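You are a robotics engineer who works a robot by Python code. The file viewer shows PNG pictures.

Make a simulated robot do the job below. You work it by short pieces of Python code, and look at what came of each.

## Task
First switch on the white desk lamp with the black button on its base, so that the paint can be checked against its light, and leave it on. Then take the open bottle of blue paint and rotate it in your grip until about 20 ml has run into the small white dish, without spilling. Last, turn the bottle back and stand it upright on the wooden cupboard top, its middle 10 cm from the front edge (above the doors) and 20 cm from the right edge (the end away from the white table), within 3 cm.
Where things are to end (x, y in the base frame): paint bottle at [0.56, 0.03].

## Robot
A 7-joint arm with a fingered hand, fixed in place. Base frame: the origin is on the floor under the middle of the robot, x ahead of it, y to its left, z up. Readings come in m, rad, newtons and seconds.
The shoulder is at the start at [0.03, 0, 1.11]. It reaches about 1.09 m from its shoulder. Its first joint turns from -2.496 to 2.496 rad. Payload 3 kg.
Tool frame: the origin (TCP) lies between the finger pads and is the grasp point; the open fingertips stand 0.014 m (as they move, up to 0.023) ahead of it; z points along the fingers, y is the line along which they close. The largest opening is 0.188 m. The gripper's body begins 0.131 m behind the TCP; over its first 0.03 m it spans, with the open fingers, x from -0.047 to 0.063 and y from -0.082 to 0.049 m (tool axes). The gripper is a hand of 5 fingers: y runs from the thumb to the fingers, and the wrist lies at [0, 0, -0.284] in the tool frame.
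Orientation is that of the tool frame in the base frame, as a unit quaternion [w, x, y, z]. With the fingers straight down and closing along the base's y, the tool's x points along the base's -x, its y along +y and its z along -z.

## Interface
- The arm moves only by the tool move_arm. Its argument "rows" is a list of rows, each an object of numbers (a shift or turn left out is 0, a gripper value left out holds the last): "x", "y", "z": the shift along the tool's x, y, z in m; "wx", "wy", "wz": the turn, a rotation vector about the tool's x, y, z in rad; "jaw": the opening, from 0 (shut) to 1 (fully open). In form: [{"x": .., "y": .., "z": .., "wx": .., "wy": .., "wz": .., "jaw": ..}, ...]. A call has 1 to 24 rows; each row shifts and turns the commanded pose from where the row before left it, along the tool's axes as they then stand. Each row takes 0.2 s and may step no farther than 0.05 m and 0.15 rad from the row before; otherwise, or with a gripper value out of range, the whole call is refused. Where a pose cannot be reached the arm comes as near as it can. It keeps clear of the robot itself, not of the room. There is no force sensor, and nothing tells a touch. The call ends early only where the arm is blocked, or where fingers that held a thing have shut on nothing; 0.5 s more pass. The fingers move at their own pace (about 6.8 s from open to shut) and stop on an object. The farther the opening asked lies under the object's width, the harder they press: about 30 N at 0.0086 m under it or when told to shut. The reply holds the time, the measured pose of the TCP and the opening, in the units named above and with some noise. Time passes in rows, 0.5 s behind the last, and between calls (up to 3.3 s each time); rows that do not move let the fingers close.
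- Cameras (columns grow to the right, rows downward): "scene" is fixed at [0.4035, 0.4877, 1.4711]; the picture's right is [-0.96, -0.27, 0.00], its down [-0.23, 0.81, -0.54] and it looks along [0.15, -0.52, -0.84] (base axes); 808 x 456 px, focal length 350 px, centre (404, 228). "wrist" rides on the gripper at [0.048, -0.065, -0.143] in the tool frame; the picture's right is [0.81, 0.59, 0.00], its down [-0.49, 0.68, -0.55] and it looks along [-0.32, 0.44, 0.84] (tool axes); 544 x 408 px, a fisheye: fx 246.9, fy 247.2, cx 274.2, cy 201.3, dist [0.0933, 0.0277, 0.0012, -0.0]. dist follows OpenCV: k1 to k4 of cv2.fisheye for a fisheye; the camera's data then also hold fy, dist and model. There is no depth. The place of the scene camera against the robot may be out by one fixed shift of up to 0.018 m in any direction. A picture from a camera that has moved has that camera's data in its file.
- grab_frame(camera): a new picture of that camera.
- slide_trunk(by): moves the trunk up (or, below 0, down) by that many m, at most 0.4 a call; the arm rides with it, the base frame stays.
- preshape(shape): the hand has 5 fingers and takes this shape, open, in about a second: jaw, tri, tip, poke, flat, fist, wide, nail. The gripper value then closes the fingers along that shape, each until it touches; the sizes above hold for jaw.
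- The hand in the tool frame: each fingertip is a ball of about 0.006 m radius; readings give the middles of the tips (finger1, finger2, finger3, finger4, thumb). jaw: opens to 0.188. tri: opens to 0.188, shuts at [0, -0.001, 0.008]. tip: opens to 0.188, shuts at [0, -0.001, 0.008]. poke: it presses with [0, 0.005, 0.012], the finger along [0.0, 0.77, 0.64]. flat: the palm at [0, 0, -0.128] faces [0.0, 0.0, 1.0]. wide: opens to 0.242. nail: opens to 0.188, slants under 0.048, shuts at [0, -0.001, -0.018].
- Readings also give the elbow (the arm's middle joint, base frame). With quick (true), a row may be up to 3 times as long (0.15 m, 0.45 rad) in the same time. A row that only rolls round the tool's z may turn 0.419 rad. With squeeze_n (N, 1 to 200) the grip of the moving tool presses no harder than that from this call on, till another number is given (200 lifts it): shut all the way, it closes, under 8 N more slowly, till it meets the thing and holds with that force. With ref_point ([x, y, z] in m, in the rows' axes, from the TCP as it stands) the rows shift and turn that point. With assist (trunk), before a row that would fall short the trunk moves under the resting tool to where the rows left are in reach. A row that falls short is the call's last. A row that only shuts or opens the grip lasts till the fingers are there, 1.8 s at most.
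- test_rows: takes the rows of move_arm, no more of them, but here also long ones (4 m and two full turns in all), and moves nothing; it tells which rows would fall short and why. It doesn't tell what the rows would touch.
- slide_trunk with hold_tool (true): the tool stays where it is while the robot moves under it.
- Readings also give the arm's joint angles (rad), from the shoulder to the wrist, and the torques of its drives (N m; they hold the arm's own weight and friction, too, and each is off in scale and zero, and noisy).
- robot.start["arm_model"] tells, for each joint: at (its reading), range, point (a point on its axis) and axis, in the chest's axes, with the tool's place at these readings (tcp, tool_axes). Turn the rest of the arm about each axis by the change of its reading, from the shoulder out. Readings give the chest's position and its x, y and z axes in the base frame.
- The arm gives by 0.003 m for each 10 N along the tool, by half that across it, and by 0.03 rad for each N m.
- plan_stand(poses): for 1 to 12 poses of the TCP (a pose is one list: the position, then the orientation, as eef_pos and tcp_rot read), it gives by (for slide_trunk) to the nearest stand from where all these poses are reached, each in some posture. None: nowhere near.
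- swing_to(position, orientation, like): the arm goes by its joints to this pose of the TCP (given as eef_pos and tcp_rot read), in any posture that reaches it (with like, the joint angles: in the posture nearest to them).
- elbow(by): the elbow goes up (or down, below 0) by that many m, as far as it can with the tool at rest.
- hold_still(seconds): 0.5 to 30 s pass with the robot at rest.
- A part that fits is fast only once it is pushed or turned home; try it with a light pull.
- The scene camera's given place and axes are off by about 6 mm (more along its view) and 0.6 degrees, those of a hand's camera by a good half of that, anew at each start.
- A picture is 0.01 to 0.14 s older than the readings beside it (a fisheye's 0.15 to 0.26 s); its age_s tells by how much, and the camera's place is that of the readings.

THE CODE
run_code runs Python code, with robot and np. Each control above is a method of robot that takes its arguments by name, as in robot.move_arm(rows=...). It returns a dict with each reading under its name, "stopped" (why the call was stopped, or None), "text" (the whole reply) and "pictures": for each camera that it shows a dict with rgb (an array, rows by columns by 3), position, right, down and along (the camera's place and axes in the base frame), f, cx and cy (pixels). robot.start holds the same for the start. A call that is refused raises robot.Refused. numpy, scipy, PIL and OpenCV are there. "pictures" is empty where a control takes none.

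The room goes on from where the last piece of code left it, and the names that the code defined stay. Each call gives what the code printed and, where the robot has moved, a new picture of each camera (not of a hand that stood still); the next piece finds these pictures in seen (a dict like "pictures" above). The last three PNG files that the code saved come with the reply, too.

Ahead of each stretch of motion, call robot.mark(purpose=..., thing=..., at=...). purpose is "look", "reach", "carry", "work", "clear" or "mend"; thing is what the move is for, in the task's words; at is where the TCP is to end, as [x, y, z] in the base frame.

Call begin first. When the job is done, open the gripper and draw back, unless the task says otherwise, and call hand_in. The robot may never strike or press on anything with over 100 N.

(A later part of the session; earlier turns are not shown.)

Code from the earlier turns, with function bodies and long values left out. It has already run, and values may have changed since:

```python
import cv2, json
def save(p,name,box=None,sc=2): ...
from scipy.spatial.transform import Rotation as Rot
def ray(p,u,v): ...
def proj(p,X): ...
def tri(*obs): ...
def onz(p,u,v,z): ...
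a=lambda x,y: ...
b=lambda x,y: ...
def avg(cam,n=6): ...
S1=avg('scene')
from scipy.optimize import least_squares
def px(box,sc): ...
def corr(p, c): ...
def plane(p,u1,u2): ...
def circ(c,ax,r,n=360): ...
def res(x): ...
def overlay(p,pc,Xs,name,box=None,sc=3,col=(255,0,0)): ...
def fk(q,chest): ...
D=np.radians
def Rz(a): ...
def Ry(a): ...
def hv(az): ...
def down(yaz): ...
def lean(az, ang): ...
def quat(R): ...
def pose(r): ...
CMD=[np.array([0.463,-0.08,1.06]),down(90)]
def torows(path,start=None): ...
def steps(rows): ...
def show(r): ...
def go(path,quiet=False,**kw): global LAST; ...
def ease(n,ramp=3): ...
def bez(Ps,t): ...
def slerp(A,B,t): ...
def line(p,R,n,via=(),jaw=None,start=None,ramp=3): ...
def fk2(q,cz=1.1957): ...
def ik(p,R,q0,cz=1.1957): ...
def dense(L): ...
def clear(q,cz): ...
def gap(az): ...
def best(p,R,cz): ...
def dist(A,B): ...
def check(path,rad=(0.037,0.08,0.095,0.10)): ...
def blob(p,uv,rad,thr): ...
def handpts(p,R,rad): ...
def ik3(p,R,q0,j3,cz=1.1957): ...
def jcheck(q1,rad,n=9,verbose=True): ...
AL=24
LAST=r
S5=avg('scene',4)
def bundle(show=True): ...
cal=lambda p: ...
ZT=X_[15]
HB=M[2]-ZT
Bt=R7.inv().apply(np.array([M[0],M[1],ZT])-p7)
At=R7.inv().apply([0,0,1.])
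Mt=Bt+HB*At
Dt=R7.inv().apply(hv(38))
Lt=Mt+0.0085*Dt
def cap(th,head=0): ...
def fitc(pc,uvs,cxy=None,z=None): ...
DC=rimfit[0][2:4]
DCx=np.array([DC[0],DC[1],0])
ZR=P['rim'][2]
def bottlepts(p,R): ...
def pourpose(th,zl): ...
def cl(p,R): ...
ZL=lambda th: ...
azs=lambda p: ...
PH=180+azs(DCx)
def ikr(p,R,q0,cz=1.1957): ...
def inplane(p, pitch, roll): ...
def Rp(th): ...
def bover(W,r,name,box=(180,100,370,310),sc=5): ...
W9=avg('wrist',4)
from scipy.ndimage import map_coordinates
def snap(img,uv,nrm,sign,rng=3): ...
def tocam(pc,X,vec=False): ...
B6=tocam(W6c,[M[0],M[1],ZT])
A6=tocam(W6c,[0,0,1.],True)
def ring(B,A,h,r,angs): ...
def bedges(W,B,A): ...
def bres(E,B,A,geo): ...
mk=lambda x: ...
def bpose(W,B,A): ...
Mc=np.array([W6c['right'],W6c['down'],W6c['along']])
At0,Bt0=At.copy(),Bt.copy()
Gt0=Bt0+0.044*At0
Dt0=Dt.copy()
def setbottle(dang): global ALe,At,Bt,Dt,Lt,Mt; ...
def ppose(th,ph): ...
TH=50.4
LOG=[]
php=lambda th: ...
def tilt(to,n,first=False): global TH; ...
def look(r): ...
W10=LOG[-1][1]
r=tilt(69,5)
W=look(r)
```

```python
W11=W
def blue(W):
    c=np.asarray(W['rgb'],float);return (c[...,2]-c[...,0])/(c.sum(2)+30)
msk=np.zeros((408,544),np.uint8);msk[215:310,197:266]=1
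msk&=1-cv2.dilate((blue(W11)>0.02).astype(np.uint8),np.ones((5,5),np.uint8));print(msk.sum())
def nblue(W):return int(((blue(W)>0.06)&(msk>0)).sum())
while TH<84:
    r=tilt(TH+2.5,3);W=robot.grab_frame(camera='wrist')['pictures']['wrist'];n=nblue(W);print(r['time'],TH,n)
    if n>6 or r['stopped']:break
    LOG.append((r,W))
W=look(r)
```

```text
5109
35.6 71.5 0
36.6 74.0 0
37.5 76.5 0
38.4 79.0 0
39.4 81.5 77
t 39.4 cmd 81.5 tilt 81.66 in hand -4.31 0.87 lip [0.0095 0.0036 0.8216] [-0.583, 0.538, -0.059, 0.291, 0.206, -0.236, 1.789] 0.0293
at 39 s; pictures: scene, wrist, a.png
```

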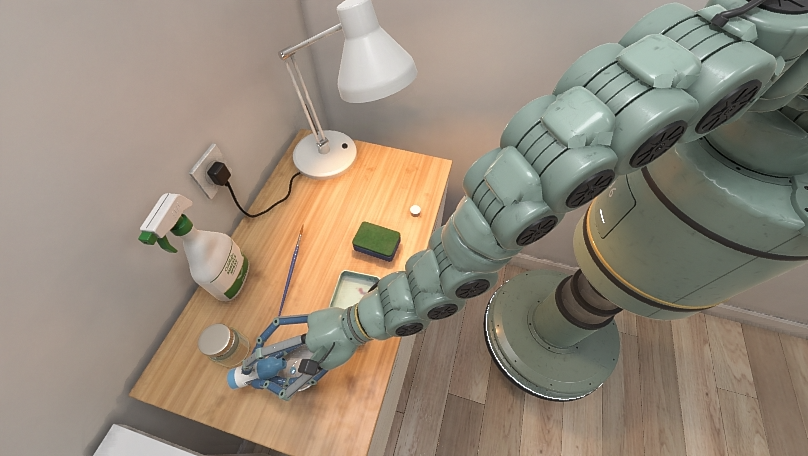

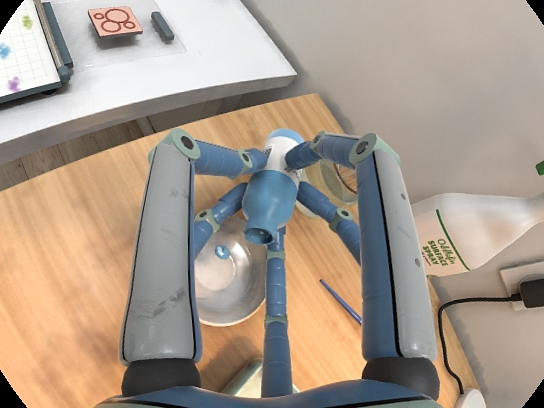

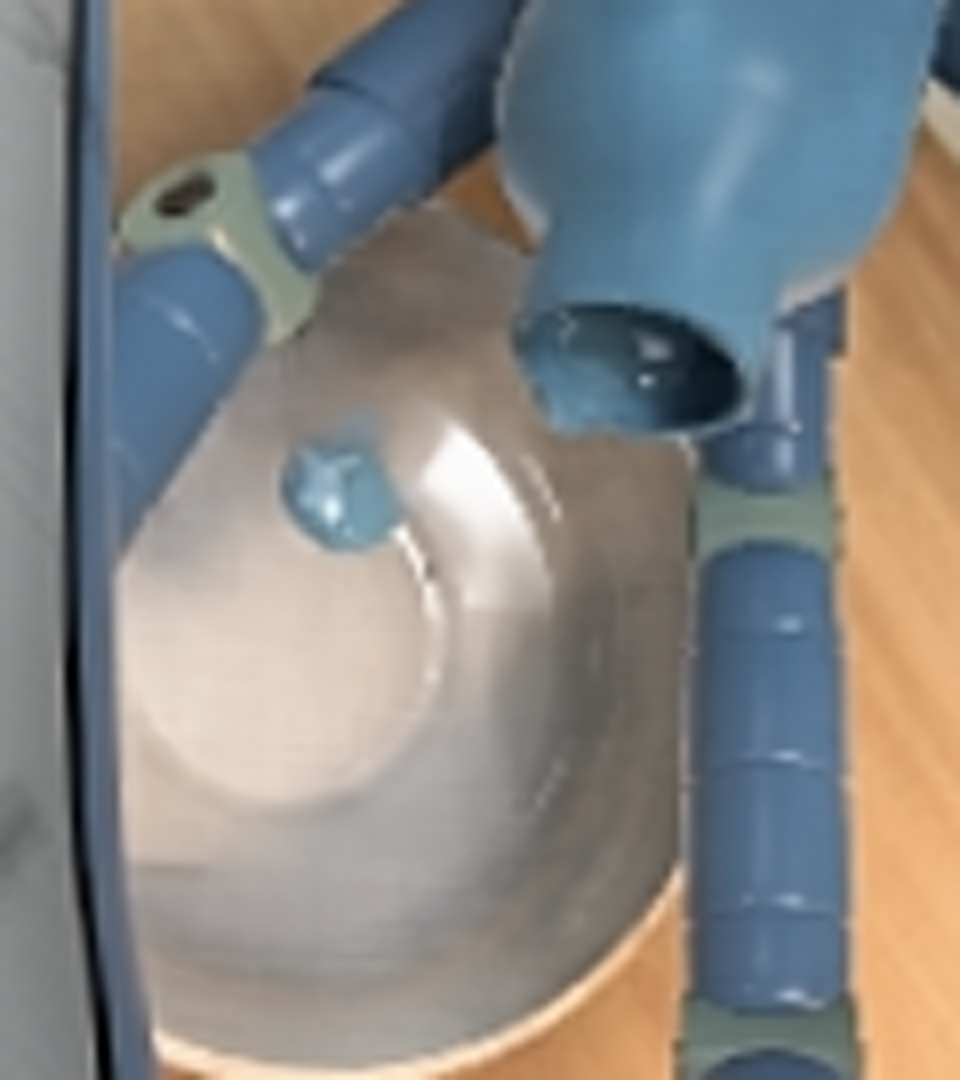

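```python
W12=W
Wn=avg('wrist',4);save(Wn,'a.png',(180,200,300,335),8);print(nblue(Wn))
def snapcirc(W,c,r_,angs,sign,rng=3,img=None,pc=None):
    pc=pc or cal(W);img=np.asarray(W['rgb'],float).mean(2) if img is None else img;out=[]
    for t in angs:
        u=proj(pc,np.array(c)+r_*hv(t));u2=proj(pc,np.array(c)+(r_+.001)*hv(t));n=(u2-u)/np.linalg.norm(u2-u)
        e,g,ok=snap(img,u,n,sign,rng)
        if ok:out.append(e)
    return out
m8=px((180,190),8);m9=px((185,175),9)
obs={'W9':(W9,[m9(*q) for q in[(90,212),(180,148),(290,112),(400,110),(90,878),(200,940),(350,968),(500,940),(620,878),(720,778)]],[m9(*q) for q in[(262,655),(340,675),(430,658),(495,600),(516,530),(498,450),(450,398)]]),
'W10':(W10,[m8(*q) for q in[(118,140),(200,85),(310,62),(125,827),(220,875),(340,896),(470,878),(590,818),(685,722)]],[m8(*q) for q in[(345,308),(420,324),(478,380),(500,460),(478,540),(420,595),(340,614),(265,596),(210,540),(193,470)]]),
'W11':(W11,[m8(*q) for q in[(118,165),(200,115),(300,95),(135,918),(230,958),(330,970),(470,948),(590,885),(685,785)]],[m8(*q) for q in[(320,358),(400,376),(455,430),(477,510),(460,595),(400,660),(315,683),(235,660),(182,600),(165,520)]]),
'W12':(W12,[m8(*q) for q in[(430,200),(480,225),(525,255),(160,1055),(250,1078),(400,1076),(500,1044),(600,980),(680,885)]],[m8(*q) for q in[(415,535),(445,610),(440,690),(400,765),(330,808),(250,812),(180,778),(135,715)]])}
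def fit2(pc,uvs,z):
    def f(x):return [np.linalg.norm((o+d*(z-o[2])/d[2])[:2]-x[:2])-x[2] for o,d in (ray(pc,*uv) for uv in uvs)]
    o=least_squares(f,[0.62,0.425,0.03],x_scale=.01);return o.x,np.abs(o.fun).max()
for n,(W_,rim_,fl_) in obs.items():
    pc=cal(W_);c,e=fit2(pc,rim_,ZR);print(n,(pc['position']-DCx-[0,0,ZR]).round(3),'rim',c.round(4),round(e,4),'floor',fitc(pc,fl_,cxy=c[:2]),fit2(pc,fl_,ZR-0.02)[0].round(4))
```

```text
1189
W9 [-0.004  0.059  0.201] rim [0.616  0.4244 0.0415] 0.0003 floor (array([0.0151, 0.7777, 0.62  , 0.425 ]), np.float64(0.0011)) [0.6152 0.4221 0.0163]
W10 [-0.028  0.041  0.19 ] rim [0.6178 0.4236 0.0416] 0.0005 floor (array([0.0164, 0.772 , 0.62  , 0.425 ]), np.float64(0.0003)) [0.6183 0.4226 0.0167]
W11 [-0.041  0.032  0.184] rim [0.6169 0.4232 0.0417] 0.0004 floor (array([0.0167, 0.7692, 0.62  , 0.425 ]), np.float64(0.0003)) [0.6173 0.423  0.0169]
W12 [-0.068  0.017  0.168] rim [0.6156 0.4227 0.0403] 0.0005 floor (array([0.0169, 0.7698, 0.62  , 0.425 ]), np.float64(0.0002)) [0.6163 0.4225 0.0172]
at 43 s; pictures: a.png
```

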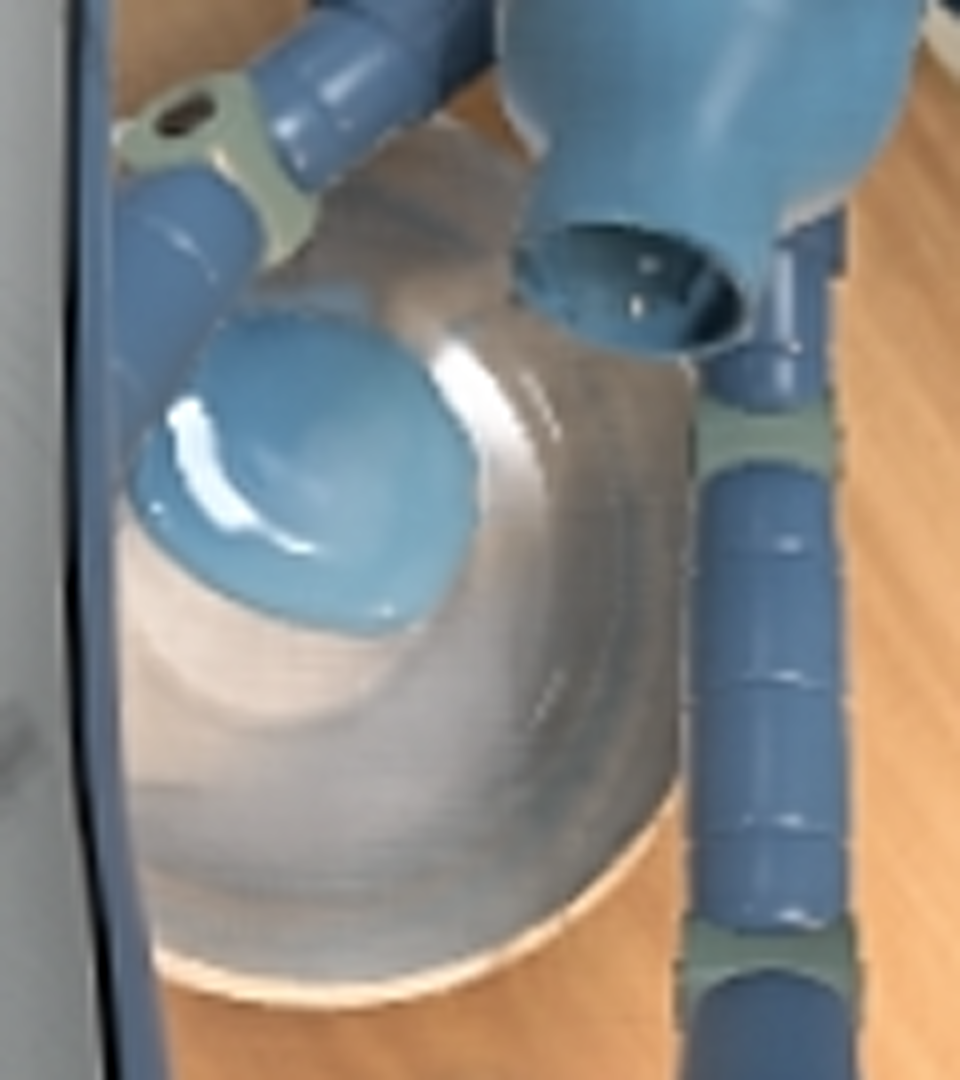

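```python
Wa=avg('wrist',3);print('before',nblue(Wa))
def ppose(th,ph):
    R=lean(ph,th-ALe)*gap(ph+180)*Rz(np.pi);return DCx-0.001*hv(ph)+[0,0,ZL(th)-0.001]-R.apply(Lt),R
print([cl(*ppose(t,php(t))) for t in(82,86,90,94)])
r=tilt(86,7)
ims=[Wa,avg('wrist',2)]
for i in range(2):
    r=robot.hold_still(seconds=1.0);LAST=r;ims.append(avg('wrist',2));print(r['time'],nblue(ims[-1]))
def sheet(ims,name,box=(180,205,290,345),sc=3.5):save(np.hstack([np.asarray(i['rgb'])[box[1]:box[3],box[0]:box[2]] for i in ims]),name,None,sc)
sheet(ims,'b.png');W=look(r);save(W,'a.png',(180,205,300,345),8)
```

```text
before 1741
[array([0.022, 0.04 , 0.013, 0.031]), array([0.025, 0.046, 0.012, 0.031]), array([0.028, 0.052, 0.011, 0.031]), array([0.031, 0.055, 0.01 , 0.032])]
48.9 1990
49.9 2371
t 49.9 cmd 86 tilt 86.15 in hand -4.04 0.98 lip [4.000e-04 5.000e-04 8.236e-01] [-0.571, 0.543, -0.073, 0.312, 0.197, -0.295, 1.817] 0.0293
at 50 s; pictures: scene, wrist, b.png, a.png
```

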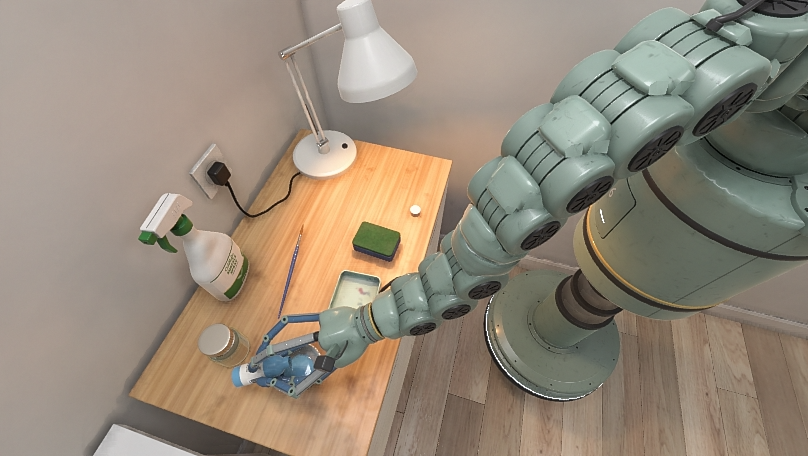

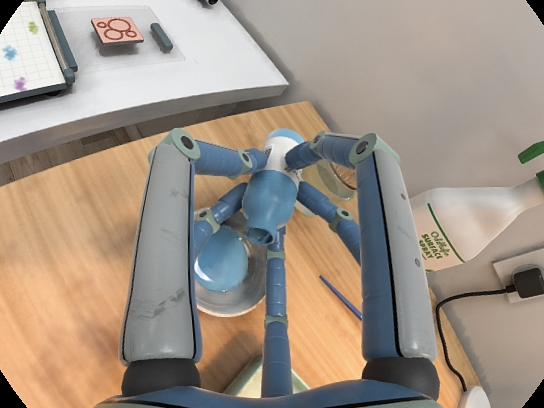

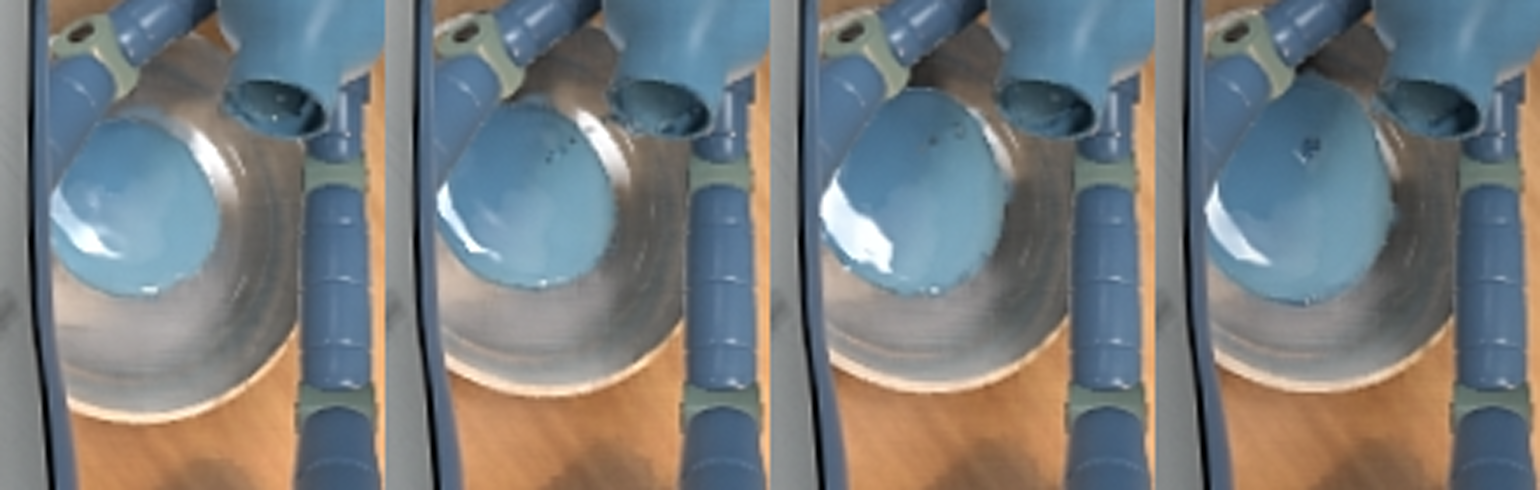

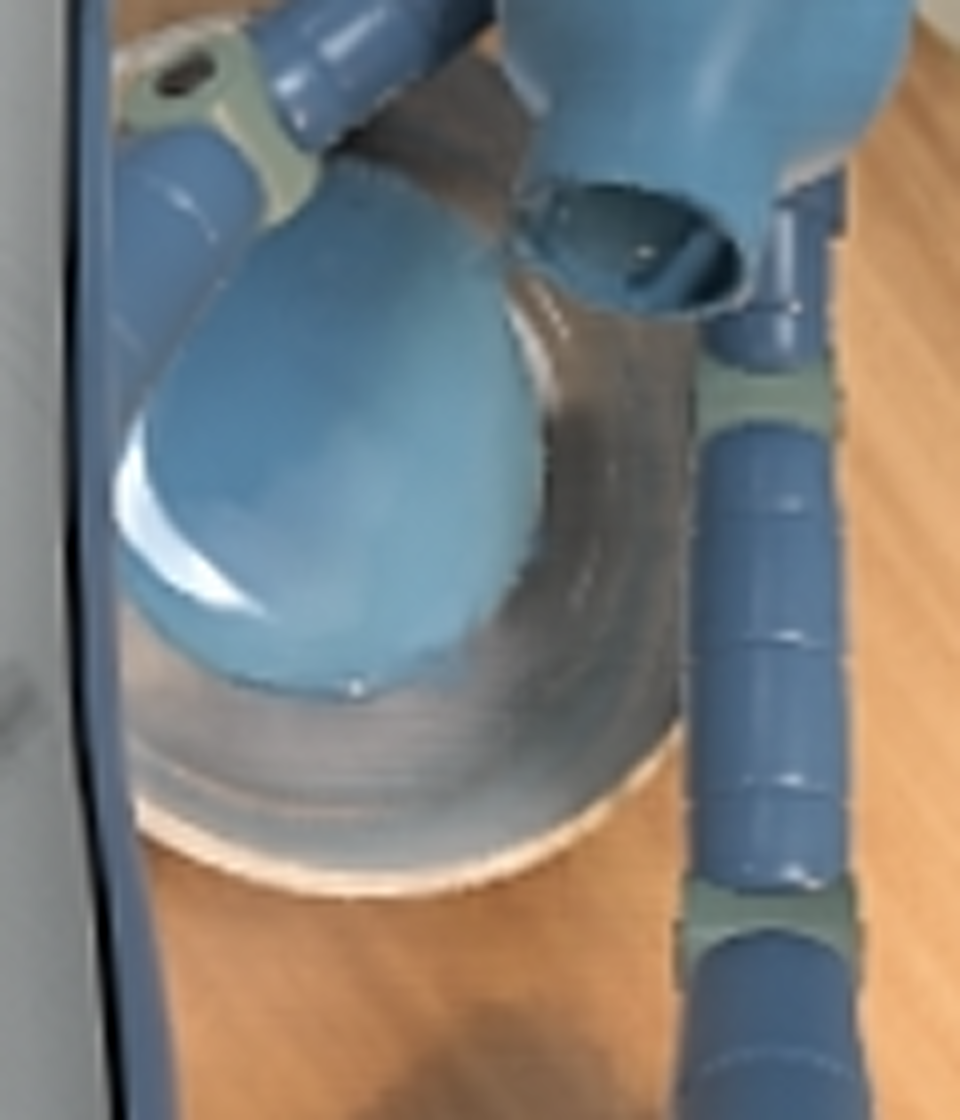

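```python
def rimof(W,c0=None):
    pc=cal(W);c=np.array(c0 if c0 is not None else [0.6165,0.4233,0.0416])
    g=np.asarray(W['rgb'],float)[...,2]
    for it in range(2):
        E=[]
        for t in range(0,360,4):
            u=proj(pc,np.r_[c[:2],ZR]+c[2]*hv(t))
            if not(199<u[0]<263 and u[1]>280):continue
            u2=proj(pc,np.r_[c[:2],ZR]+(c[2]+.001)*hv(t));n=(u2-u)/np.linalg.norm(u2-u);e,gg,ok=snap(g,u,n,-1,4)
            if ok:E.append(e)
        def f(x):return [np.linalg.norm((o+d*(ZR-o[2])/d[2])[:2]-x)-0.0416 for o,d in (ray(pc,*uv) for uv in E)]
        c[:2]=least_squares(f,c[:2],x_scale=.01).x
    return c
def pool(W,name=None):
    pc=cal(W);c=rimof(W);bl=cv2.GaussianBlur(blue(W),(0,0),0.6);E=[]
    hand=cv2.dilate(HAND.astype(np.uint8),np.ones((5,5),np.uint8))
    for t in range(0,360,6):
        rs=np.arange(0.014,0.041,0.0002);uv=proj(pc,np.r_[c[:2],0.775]+np.outer(rs,hv(t)))
        v=map_coordinates(bl,[uv[:,1],uv[:,0]],order=1);hm=map_coordinates(hand,[uv[:,1],uv[:,0]],order=0)>0
        n=np.argmax(hm) if hm.any() else len(rs)
        if n<12:continue
        k=np.where(v[:n]>0.075)[0]
        if len(k) and k[-1]<n-5:E.append((t,rs[k[-1]],uv[k[-1]]))
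    fit=fitc(pc,[e[2] for e in E],cxy=c[:2]);print('rim',c.round(4),'pool r,z',fit,'h',round(fit[0][1]-ZT,4),'free',fit2(pc,[e[2] for e in E],0.775)[0].round(4))
    print([(e[0],round(float(e[1])*1000,1)) for e in E])
    if name:overlay(W,pc,np.vstack([circ(np.r_[c[:2],ZR],[0,0,1],c[2],90),circ(np.r_[c[:2],fit[0][1]],[0,0,1],fit[0][0],90)]),name,(180,195,300,335),8)
    return fit
HAND=blue(W11)>0.03;HAND[:,:197]=1;HAND[205:234,194:221]=1
Wb=avg('wrist',4);Sb=avg('scene',2);print(nblue(Wb));save(Sb,'b.png',(260,335,335,405),12);pool(Wb,'a.png')
```

```text
2762
rim [0.6155 0.4234 0.0416] pool r,z (array([0.0247, 0.7795, 0.62  , 0.425 ]), np.float64(0.0073)) h 0.0169 free [0.6172 0.4252 0.0264]
[(18, 28.6), (24, 29.0), (30, 30.0), (36, 30.8), (42, 30.0), (180, 19.2), (186, 15.8), (198, 25.8), (204, 26.2), (210, 26.4), (216, 26.2), (222, 26.2), (228, 26.2), (234, 25.2), (240, 25.2), (246, 25.2), (252, 25.0), (258, 25.0), (264, 25.0), (270, 24.8), (276, 24.8), (282, 25.2), (288, 26.8), (294, 24.2), (300, 24.0), (306, 23.8), (312, 24.0), (318, 24.4), (324, 25.0), (330, 25.6), (336, 26.6), (342, 27.4), (348, 28.0), (354, 27.8)]
at 54 s; pictures: b.png, a.png
```

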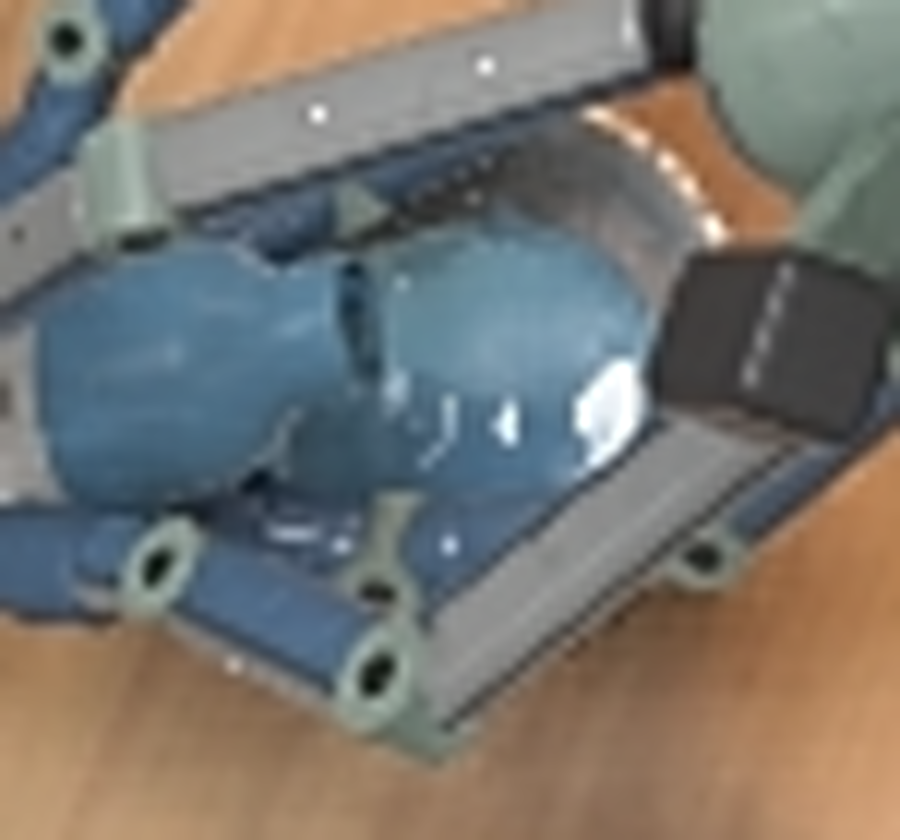

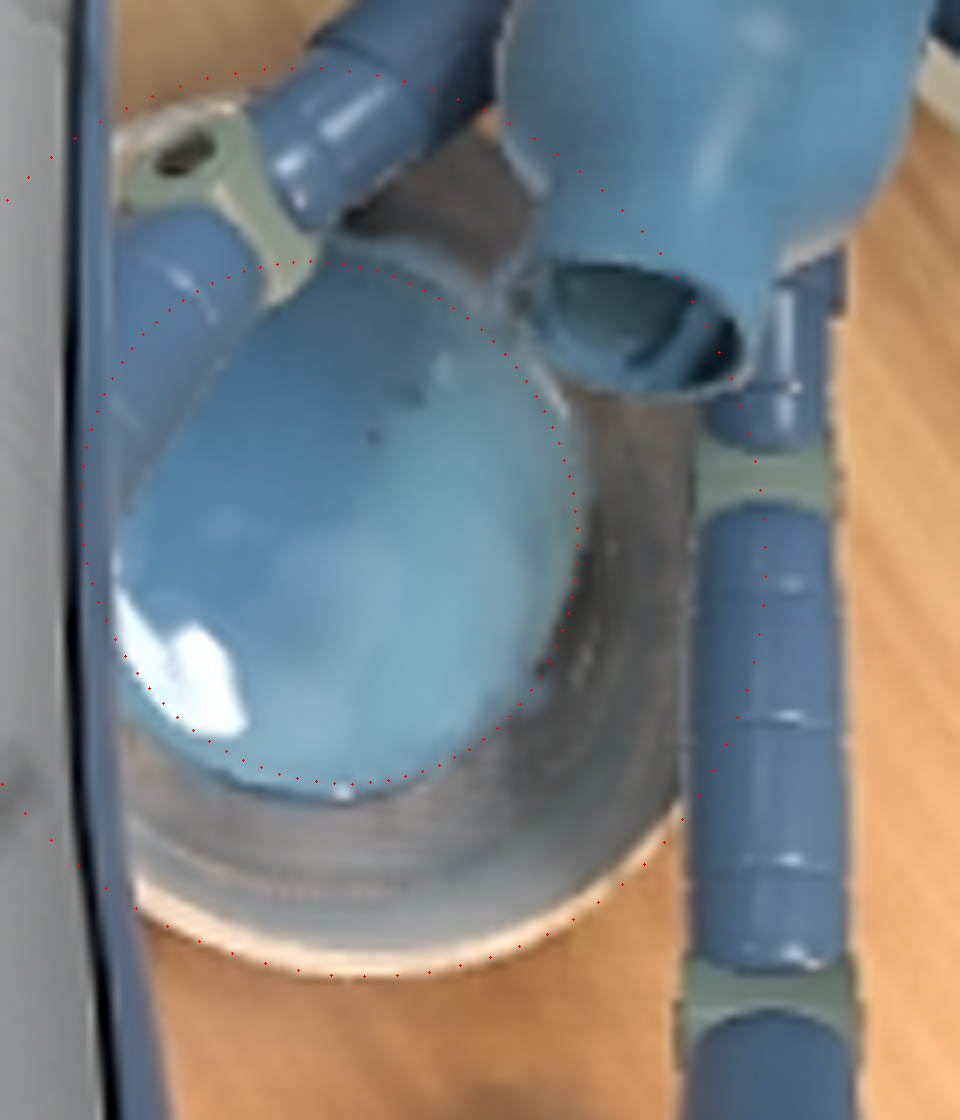

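```python
Wc_=avg('wrist',4);print(nblue(Wc_));pool(Wc_,'a.png')
emp=[l[1] for l in LOG[:7]];print([l[0]['time'] for l in LOG])
box=(190,205,275,330)
tiles=[np.asarray(i['rgb'])[box[1]:box[3],box[0]:box[2]] for i in [W9]+emp]
save(np.vstack([np.hstack(tiles[:4]),np.hstack(tiles[4:8])]),'b.png',None,4)
g=S5['rgb'][335:399,268:332]/S1['rgb'][335:399,268:332];g=g[...,0]-g[...,2]
save(np.repeat(np.clip((g+0.02)*1600,0,255)[...,None],3,2),'c.png',None,16)
```

```text
3362
rim [0.6156 0.4234 0.0416] pool r,z (array([0.0295, 0.7751, 0.62  , 0.425 ]), np.float64(0.0032)) h 0.0125 free [0.6155 0.4236 0.0297]
[(18, 28.4), (24, 29.0), (30, 29.4), (36, 30.8), (42, 30.6), (204, 30.6), (210, 30.0), (216, 29.2), (222, 28.4), (228, 28.6), (234, 29.6), (240, 29.8), (246, 29.8), (252, 29.4), (258, 29.6), (264, 29.6), (270, 29.8), (276, 31.4), (282, 31.2), (288, 29.0), (294, 28.4), (300, 27.6), (306, 28.0), (312, 26.8), (318, 30.6), (324, 32.8), (330, 32.0), (336, 31.2), (342, 28.4), (348, 28.4), (354, 28.0)]
[26.5, 31.3, 35.6, 36.6, 37.5, 38.4, 39.4, 49.9]
at 57 s; pictures: a.png, b.png, c.png
```

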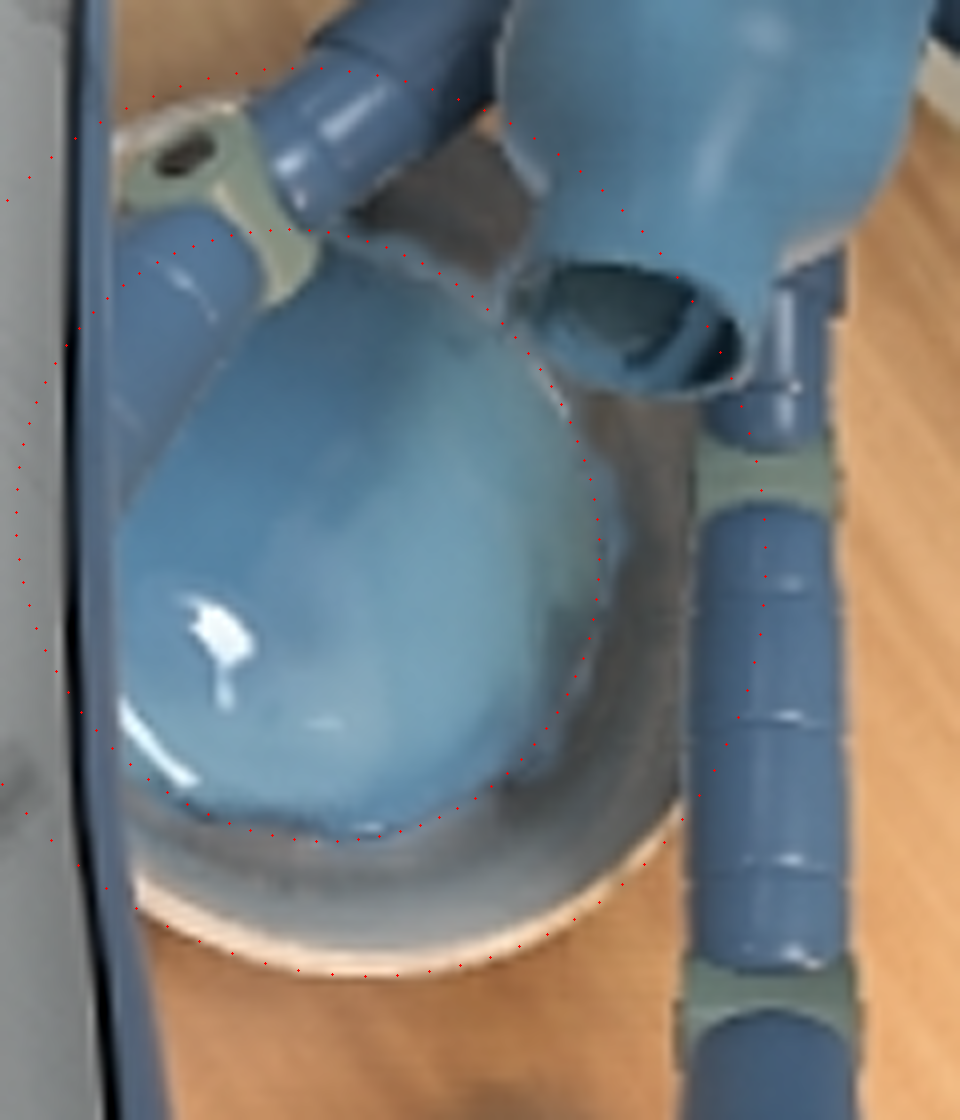

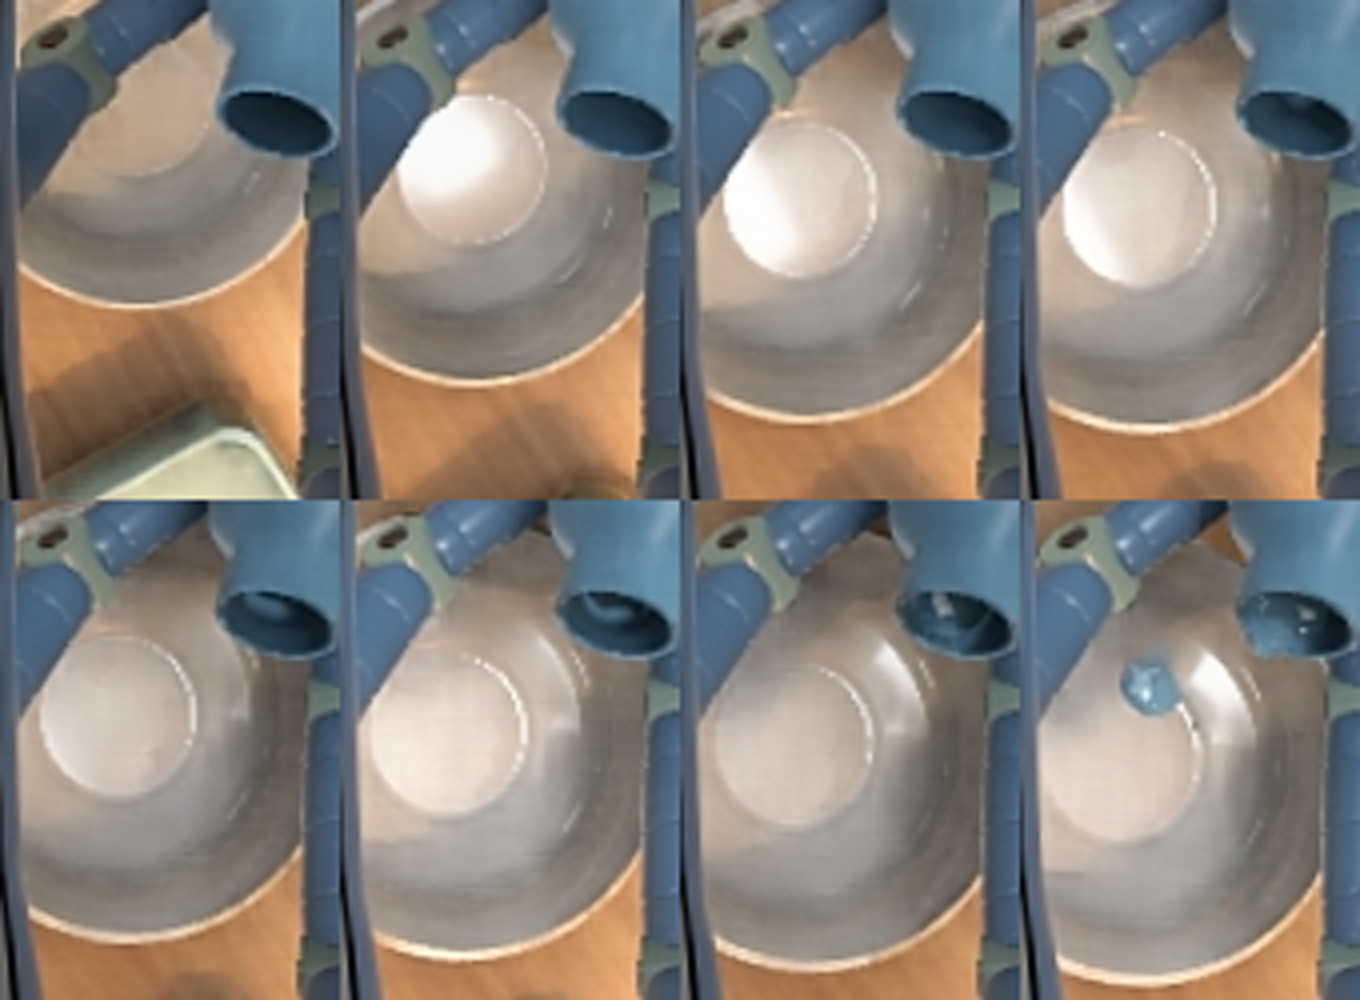

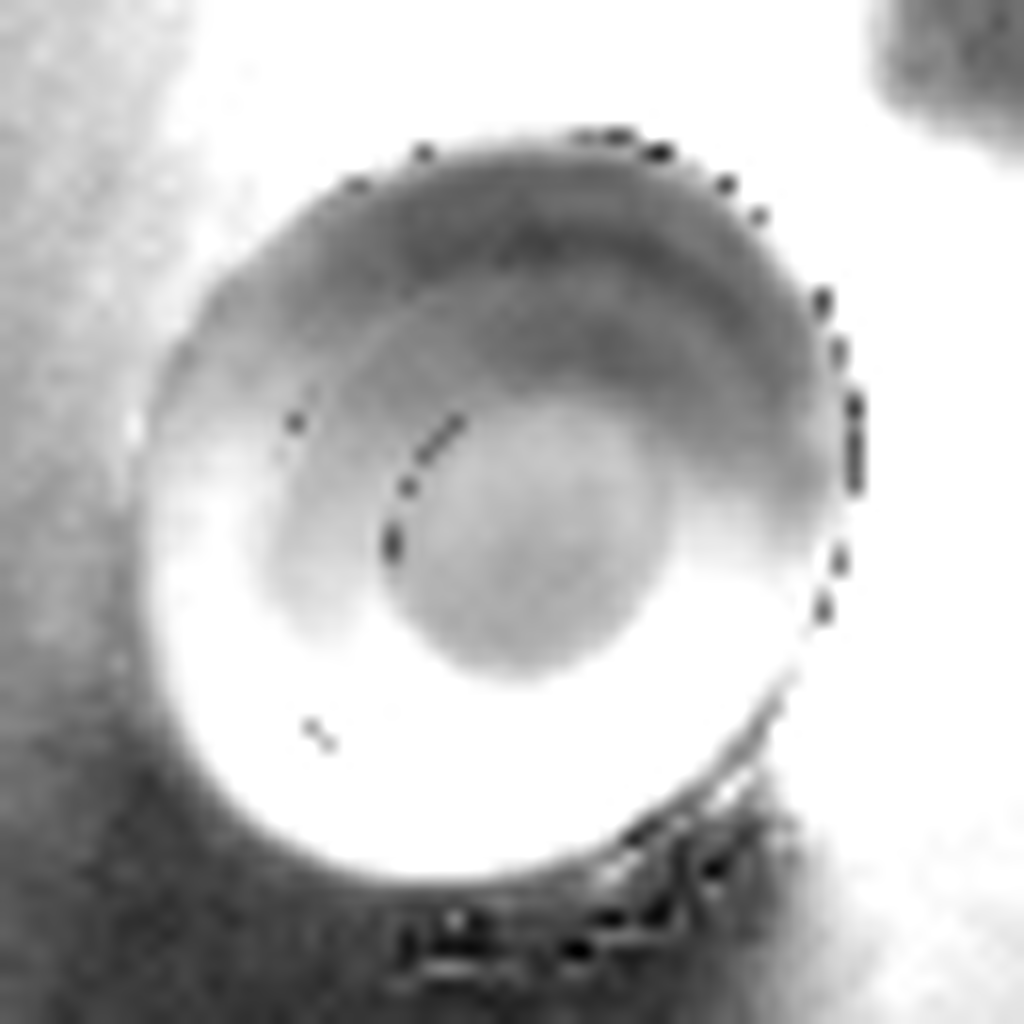

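```python
Wd=avg('wrist',4);print(nblue(Wd));pool(Wd,'a.png')
LP_=np.array([0.597,-0.004,1.108])
def shadowz(W,c,uv):
    o,d=ray(cal(W),*uv);best=None
    for z in np.arange(0.764,0.786,0.0001):
        X=o+d*(z-o[2])/d[2];Y=X+(LP_-X)*(ZR-z)/(LP_[2]-z);e=abs(np.linalg.norm(Y[:2]-c[:2])-0.0398)
        if best is None or e<best[0]:best=(e,np.linalg.norm(X[:2]-c[:2]),ZR-z)
    return np.round(best[1:],4)
for n in('W9','W10','W11'):
    W_=obs[n][0];c,_=fit2(cal(W_),obs[n][1],ZR);bl=cv2.GaussianBlur(blue(W_),(0,0),0.9)
    v0={'W9':253,'W10':272,'W11':281}[n];out=[]
    for u in range(200,222,3):
        col=np.gradient(bl[v0-7:v0+7,u]);v=v0-7+np.argmax(col);out.append((u,int(v),shadowz(W_,c,(u,v)).tolist()))
    print(n,out)
Sd=avg('scene',3);save(Sd,'b.png',(260,335,335,405),12)
```

```text
3561
rim [0.6156 0.4234 0.0416] pool r,z (array([0.0306, 0.7744, 0.62  , 0.425 ]), np.float64(0.0048)) h 0.0118 free [0.6153 0.423  0.0303]
[(18, 29.4), (24, 29.2), (30, 31.2), (36, 31.2), (42, 30.4), (198, 26.0), (204, 31.2), (210, 31.2), (216, 31.6), (222, 31.2), (228, 31.8), (234, 31.8), (240, 31.2), (246, 31.0), (252, 31.0), (258, 31.4), (264, 29.8), (270, 30.2), (276, 32.2), (282, 30.2), (288, 29.2), (294, 29.4), (300, 29.2), (306, 32.2), (312, 31.2), (318, 25.8), (324, 33.8), (330, 33.2), (336, 31.4), (342, 28.2), (348, 28.6), (354, 28.0)]
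W9 [(200, 256, [0.0311, 0.0137]), (203, 254, [0.0284, 0.0158]), (206, 254, [0.0267, 0.0162]), (209, 255, [0.0259, 0.0158]), (212, 252, [0.0227, 0.018]), (215, 246, [0.0173, 0.0219]), (218, 247, [0.0169, 0.0211]), (221, 248, [0.017, 0.0201])]
W10 [(200, 274, [0.0293, 0.0159]), (203, 274, [0.0279, 0.0163]), (206, 274, [0.0265, 0.0164]), (209, 273, [0.0247, 0.0172]), (212, 273, [0.0237, 0.0171]), (215, 273, [0.0228, 0.0168]), (218, 267, [0.0178, 0.0202]), (221, 265, [0.016, 0.0208])]
W11 [(200, 281, [0.0268, 0.0179]), (203, 283, [0.0267, 0.0166]), (206, 282, [0.0249, 0.0173]), (209, 282, [0.0239, 0.0172]), (212, 283, [0.0238, 0.0163]), (215, 282, [0.0225, 0.0166]), (218, 276, [0.0177, 0.0198]), (221, 276, [0.0177, 0.0191])]
at 61 s; pictures: a.png, b.png
```

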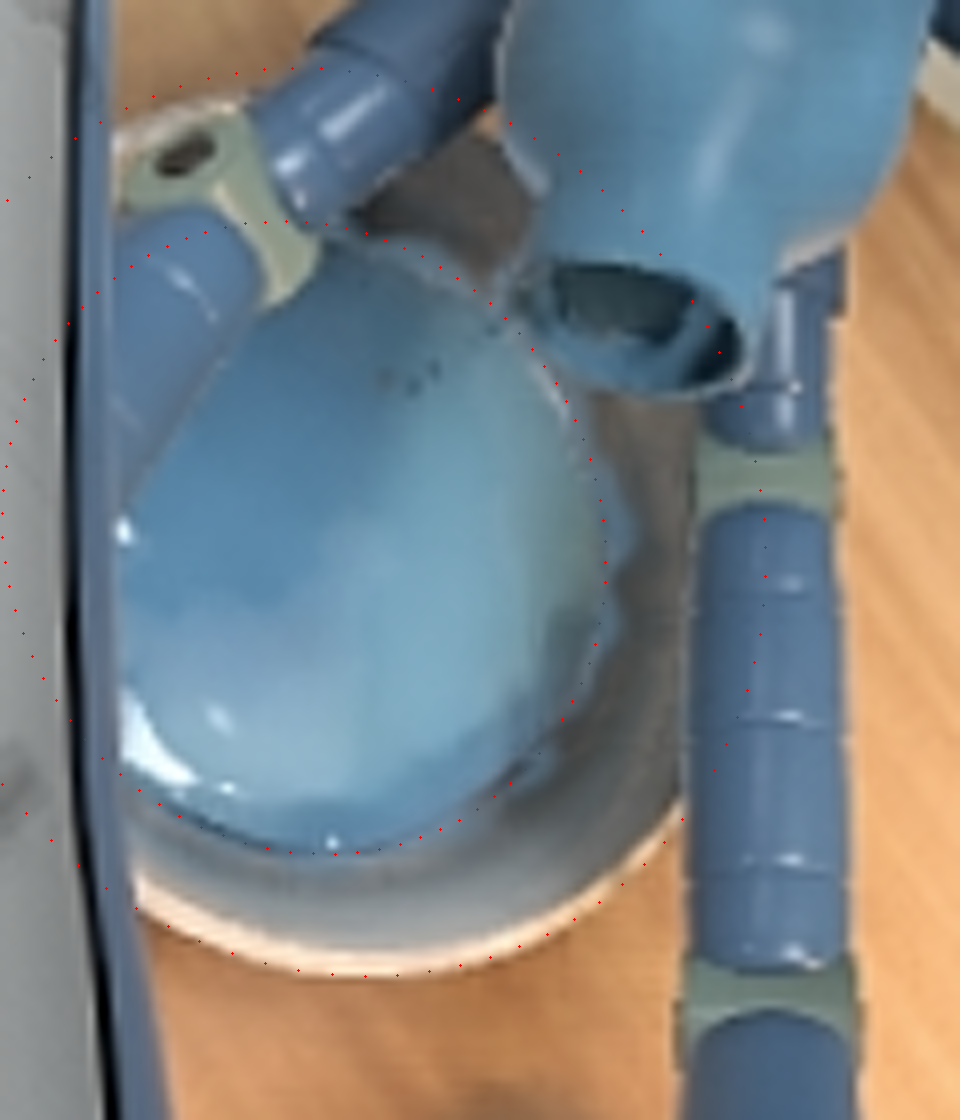

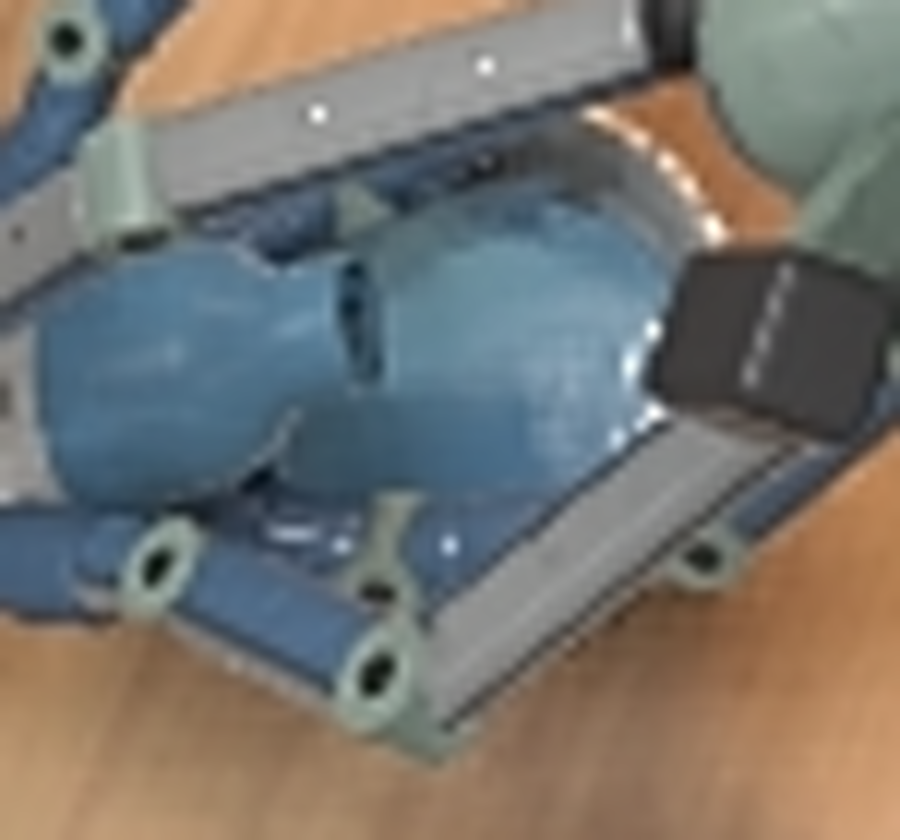

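```python
We=avg('wrist',6);Se=avg('scene',6);print(nblue(We));pool(We)
PR=np.array([(0,.0192),(.016,.0192),(.0175,.0184),(.0235,.017),(.027,.0163),(.029,.0156),(.031,.014),(.033,.0118),(.036,.007),(.0395,0)])
def vol(depth):
    rs=np.arange(0.00005,0.04,0.0001);return float((np.clip(np.interp(rs,*PR.T)-depth,0,1)*2*np.pi*rs*0.0001).sum()*1e6)
print([(d,round(vol(d/1000),1)) for d in(14,13,12,11.5,11,10.5,10,9)])
def level(W,c,angs):
    pc=cal(W);g=cv2.GaussianBlur(np.asarray(W['rgb'],float),(0,0),0.7);g=g[...,0]/g[...,2];out=[]
    for t in angs:
        rs=np.arange(0.018,0.0315,0.0005);prof=[]
        for dt in(-4,-2,0,2,4):
            uv=proj(pc,np.r_[c[:2],0.776]+np.outer(rs,hv(t+dt)));prof.append(map_coordinates(g,[uv[:,1],uv[:,0]],order=1))
        v=np.mean(prof,0);i=np.argmin(np.gradient(v));uv=proj(pc,np.r_[c[:2],0.776]+rs[i]*hv(t))
        out.append((t,shadowz(W,c,uv).tolist(),round(float(np.gradient(v)[i]),3)))
    print(out)
for W_ in(Wb,Wc_,Wd,We):level(W_,rimof(W_),range(230,301,10))
level(Se,DC,range(240,291,10))
def enh(W):
    g=np.asarray(W['rgb'],float)[215:325,190:275];g=g[...,0]/g[...,2];return np.repeat(np.clip((g-0.4)*700,0,255)[...,None],3,2)
save(np.hstack([enh(Wc_),enh(Wd),enh(We)]),'b.png',None,6);save(We,'a.png',(180,195,300,335),8)
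```

```text
3499
rim [0.6156 0.4234 0.0416] pool r,z (array([0.0304, 0.7745, 0.62  , 0.425 ]), np.float64(0.0069)) h 0.0119 free [0.6154 0.4228 0.0299]
[(24, 28.4), (30, 31.0), (36, 31.2), (42, 30.2), (192, 23.6), (204, 30.8), (210, 31.2), (216, 31.6), (222, 31.2), (228, 31.8), (234, 31.6), (240, 31.2), (246, 30.8), (252, 31.0), (258, 30.6), (264, 31.0), (270, 32.2), (276, 32.2), (282, 31.4), (288, 29.2), (294, 29.4), (300, 31.4), (306, 27.4), (312, 26.4), (318, 26.0), (324, 33.0), (330, 32.6), (336, 31.4), (342, 29.6), (348, 28.8), (354, 28.6)]
[(14, 10.2), (13, 13.3), (12, 16.6), (11.5, 18.3), (11, 20.1), (10.5, 21.9), (10, 23.7), (9, 27.4)]
[(230, [0.0214, 0.0166], -0.007), (240, [0.0306, 0.0085], -0.008), (250, [0.0308, 0.0078], -0.009), (260, [0.0296, 0.0085], -0.006), (270, [0.0286, 0.0092], -0.002), (280, [0.0293, 0.0088], 0.002), (290, [0.0303, 0.0082], -0.001), (300, [0.0282, 0.0107], -0.001)]
[(230, [0.0258, 0.0132], -0.009), (240, [0.0255, 0.0127], -0.011), (250, [0.0241, 0.0133], -0.011), (260, [0.0242, 0.0129], -0.009), (270, [0.0238, 0.0132], -0.009), (280, [0.0232, 0.014], -0.004), (290, [0.02, 0.0175], 0.0), (300, [0.0205, 0.018], 0.002)]
[(230, [0.0258, 0.0132], -0.023), (240, [0.026, 0.0123], -0.015), (250, [0.0245, 0.0129], -0.01), (260, [0.0242, 0.0129], -0.011), (270, [0.0243, 0.0128], -0.008), (280, [0.0248, 0.0126], -0.006), (290, [0.0254, 0.0126], -0.004), (300, [0.0254, 0.0135], -0.0)]
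[(230, [0.0258, 0.0132], -0.021), (240, [0.026, 0.0123], -0.015), (250, [0.025, 0.0125], -0.008), (260, [0.0242, 0.0129], -0.004), (270, [0.0243, 0.0128], -0.006), (280, [0.0252, 0.0122], -0.008), (290, [0.0258, 0.0122], -0.003), (300, [0.0257, 0.0131], -0.002)]
[(240, [0.0224, 0.015], -0.006), (250, [0.0211, 0.0155], -0.005), (260, [0.0223, 0.0144], -0.004), (270, [0.022, 0.0147], -0.007), (280, [0.023, 0.0141], -0.009), (290, [0.0232, 0.0144], -0.01)]
at 64 s; pictures: b.png, a.png
```

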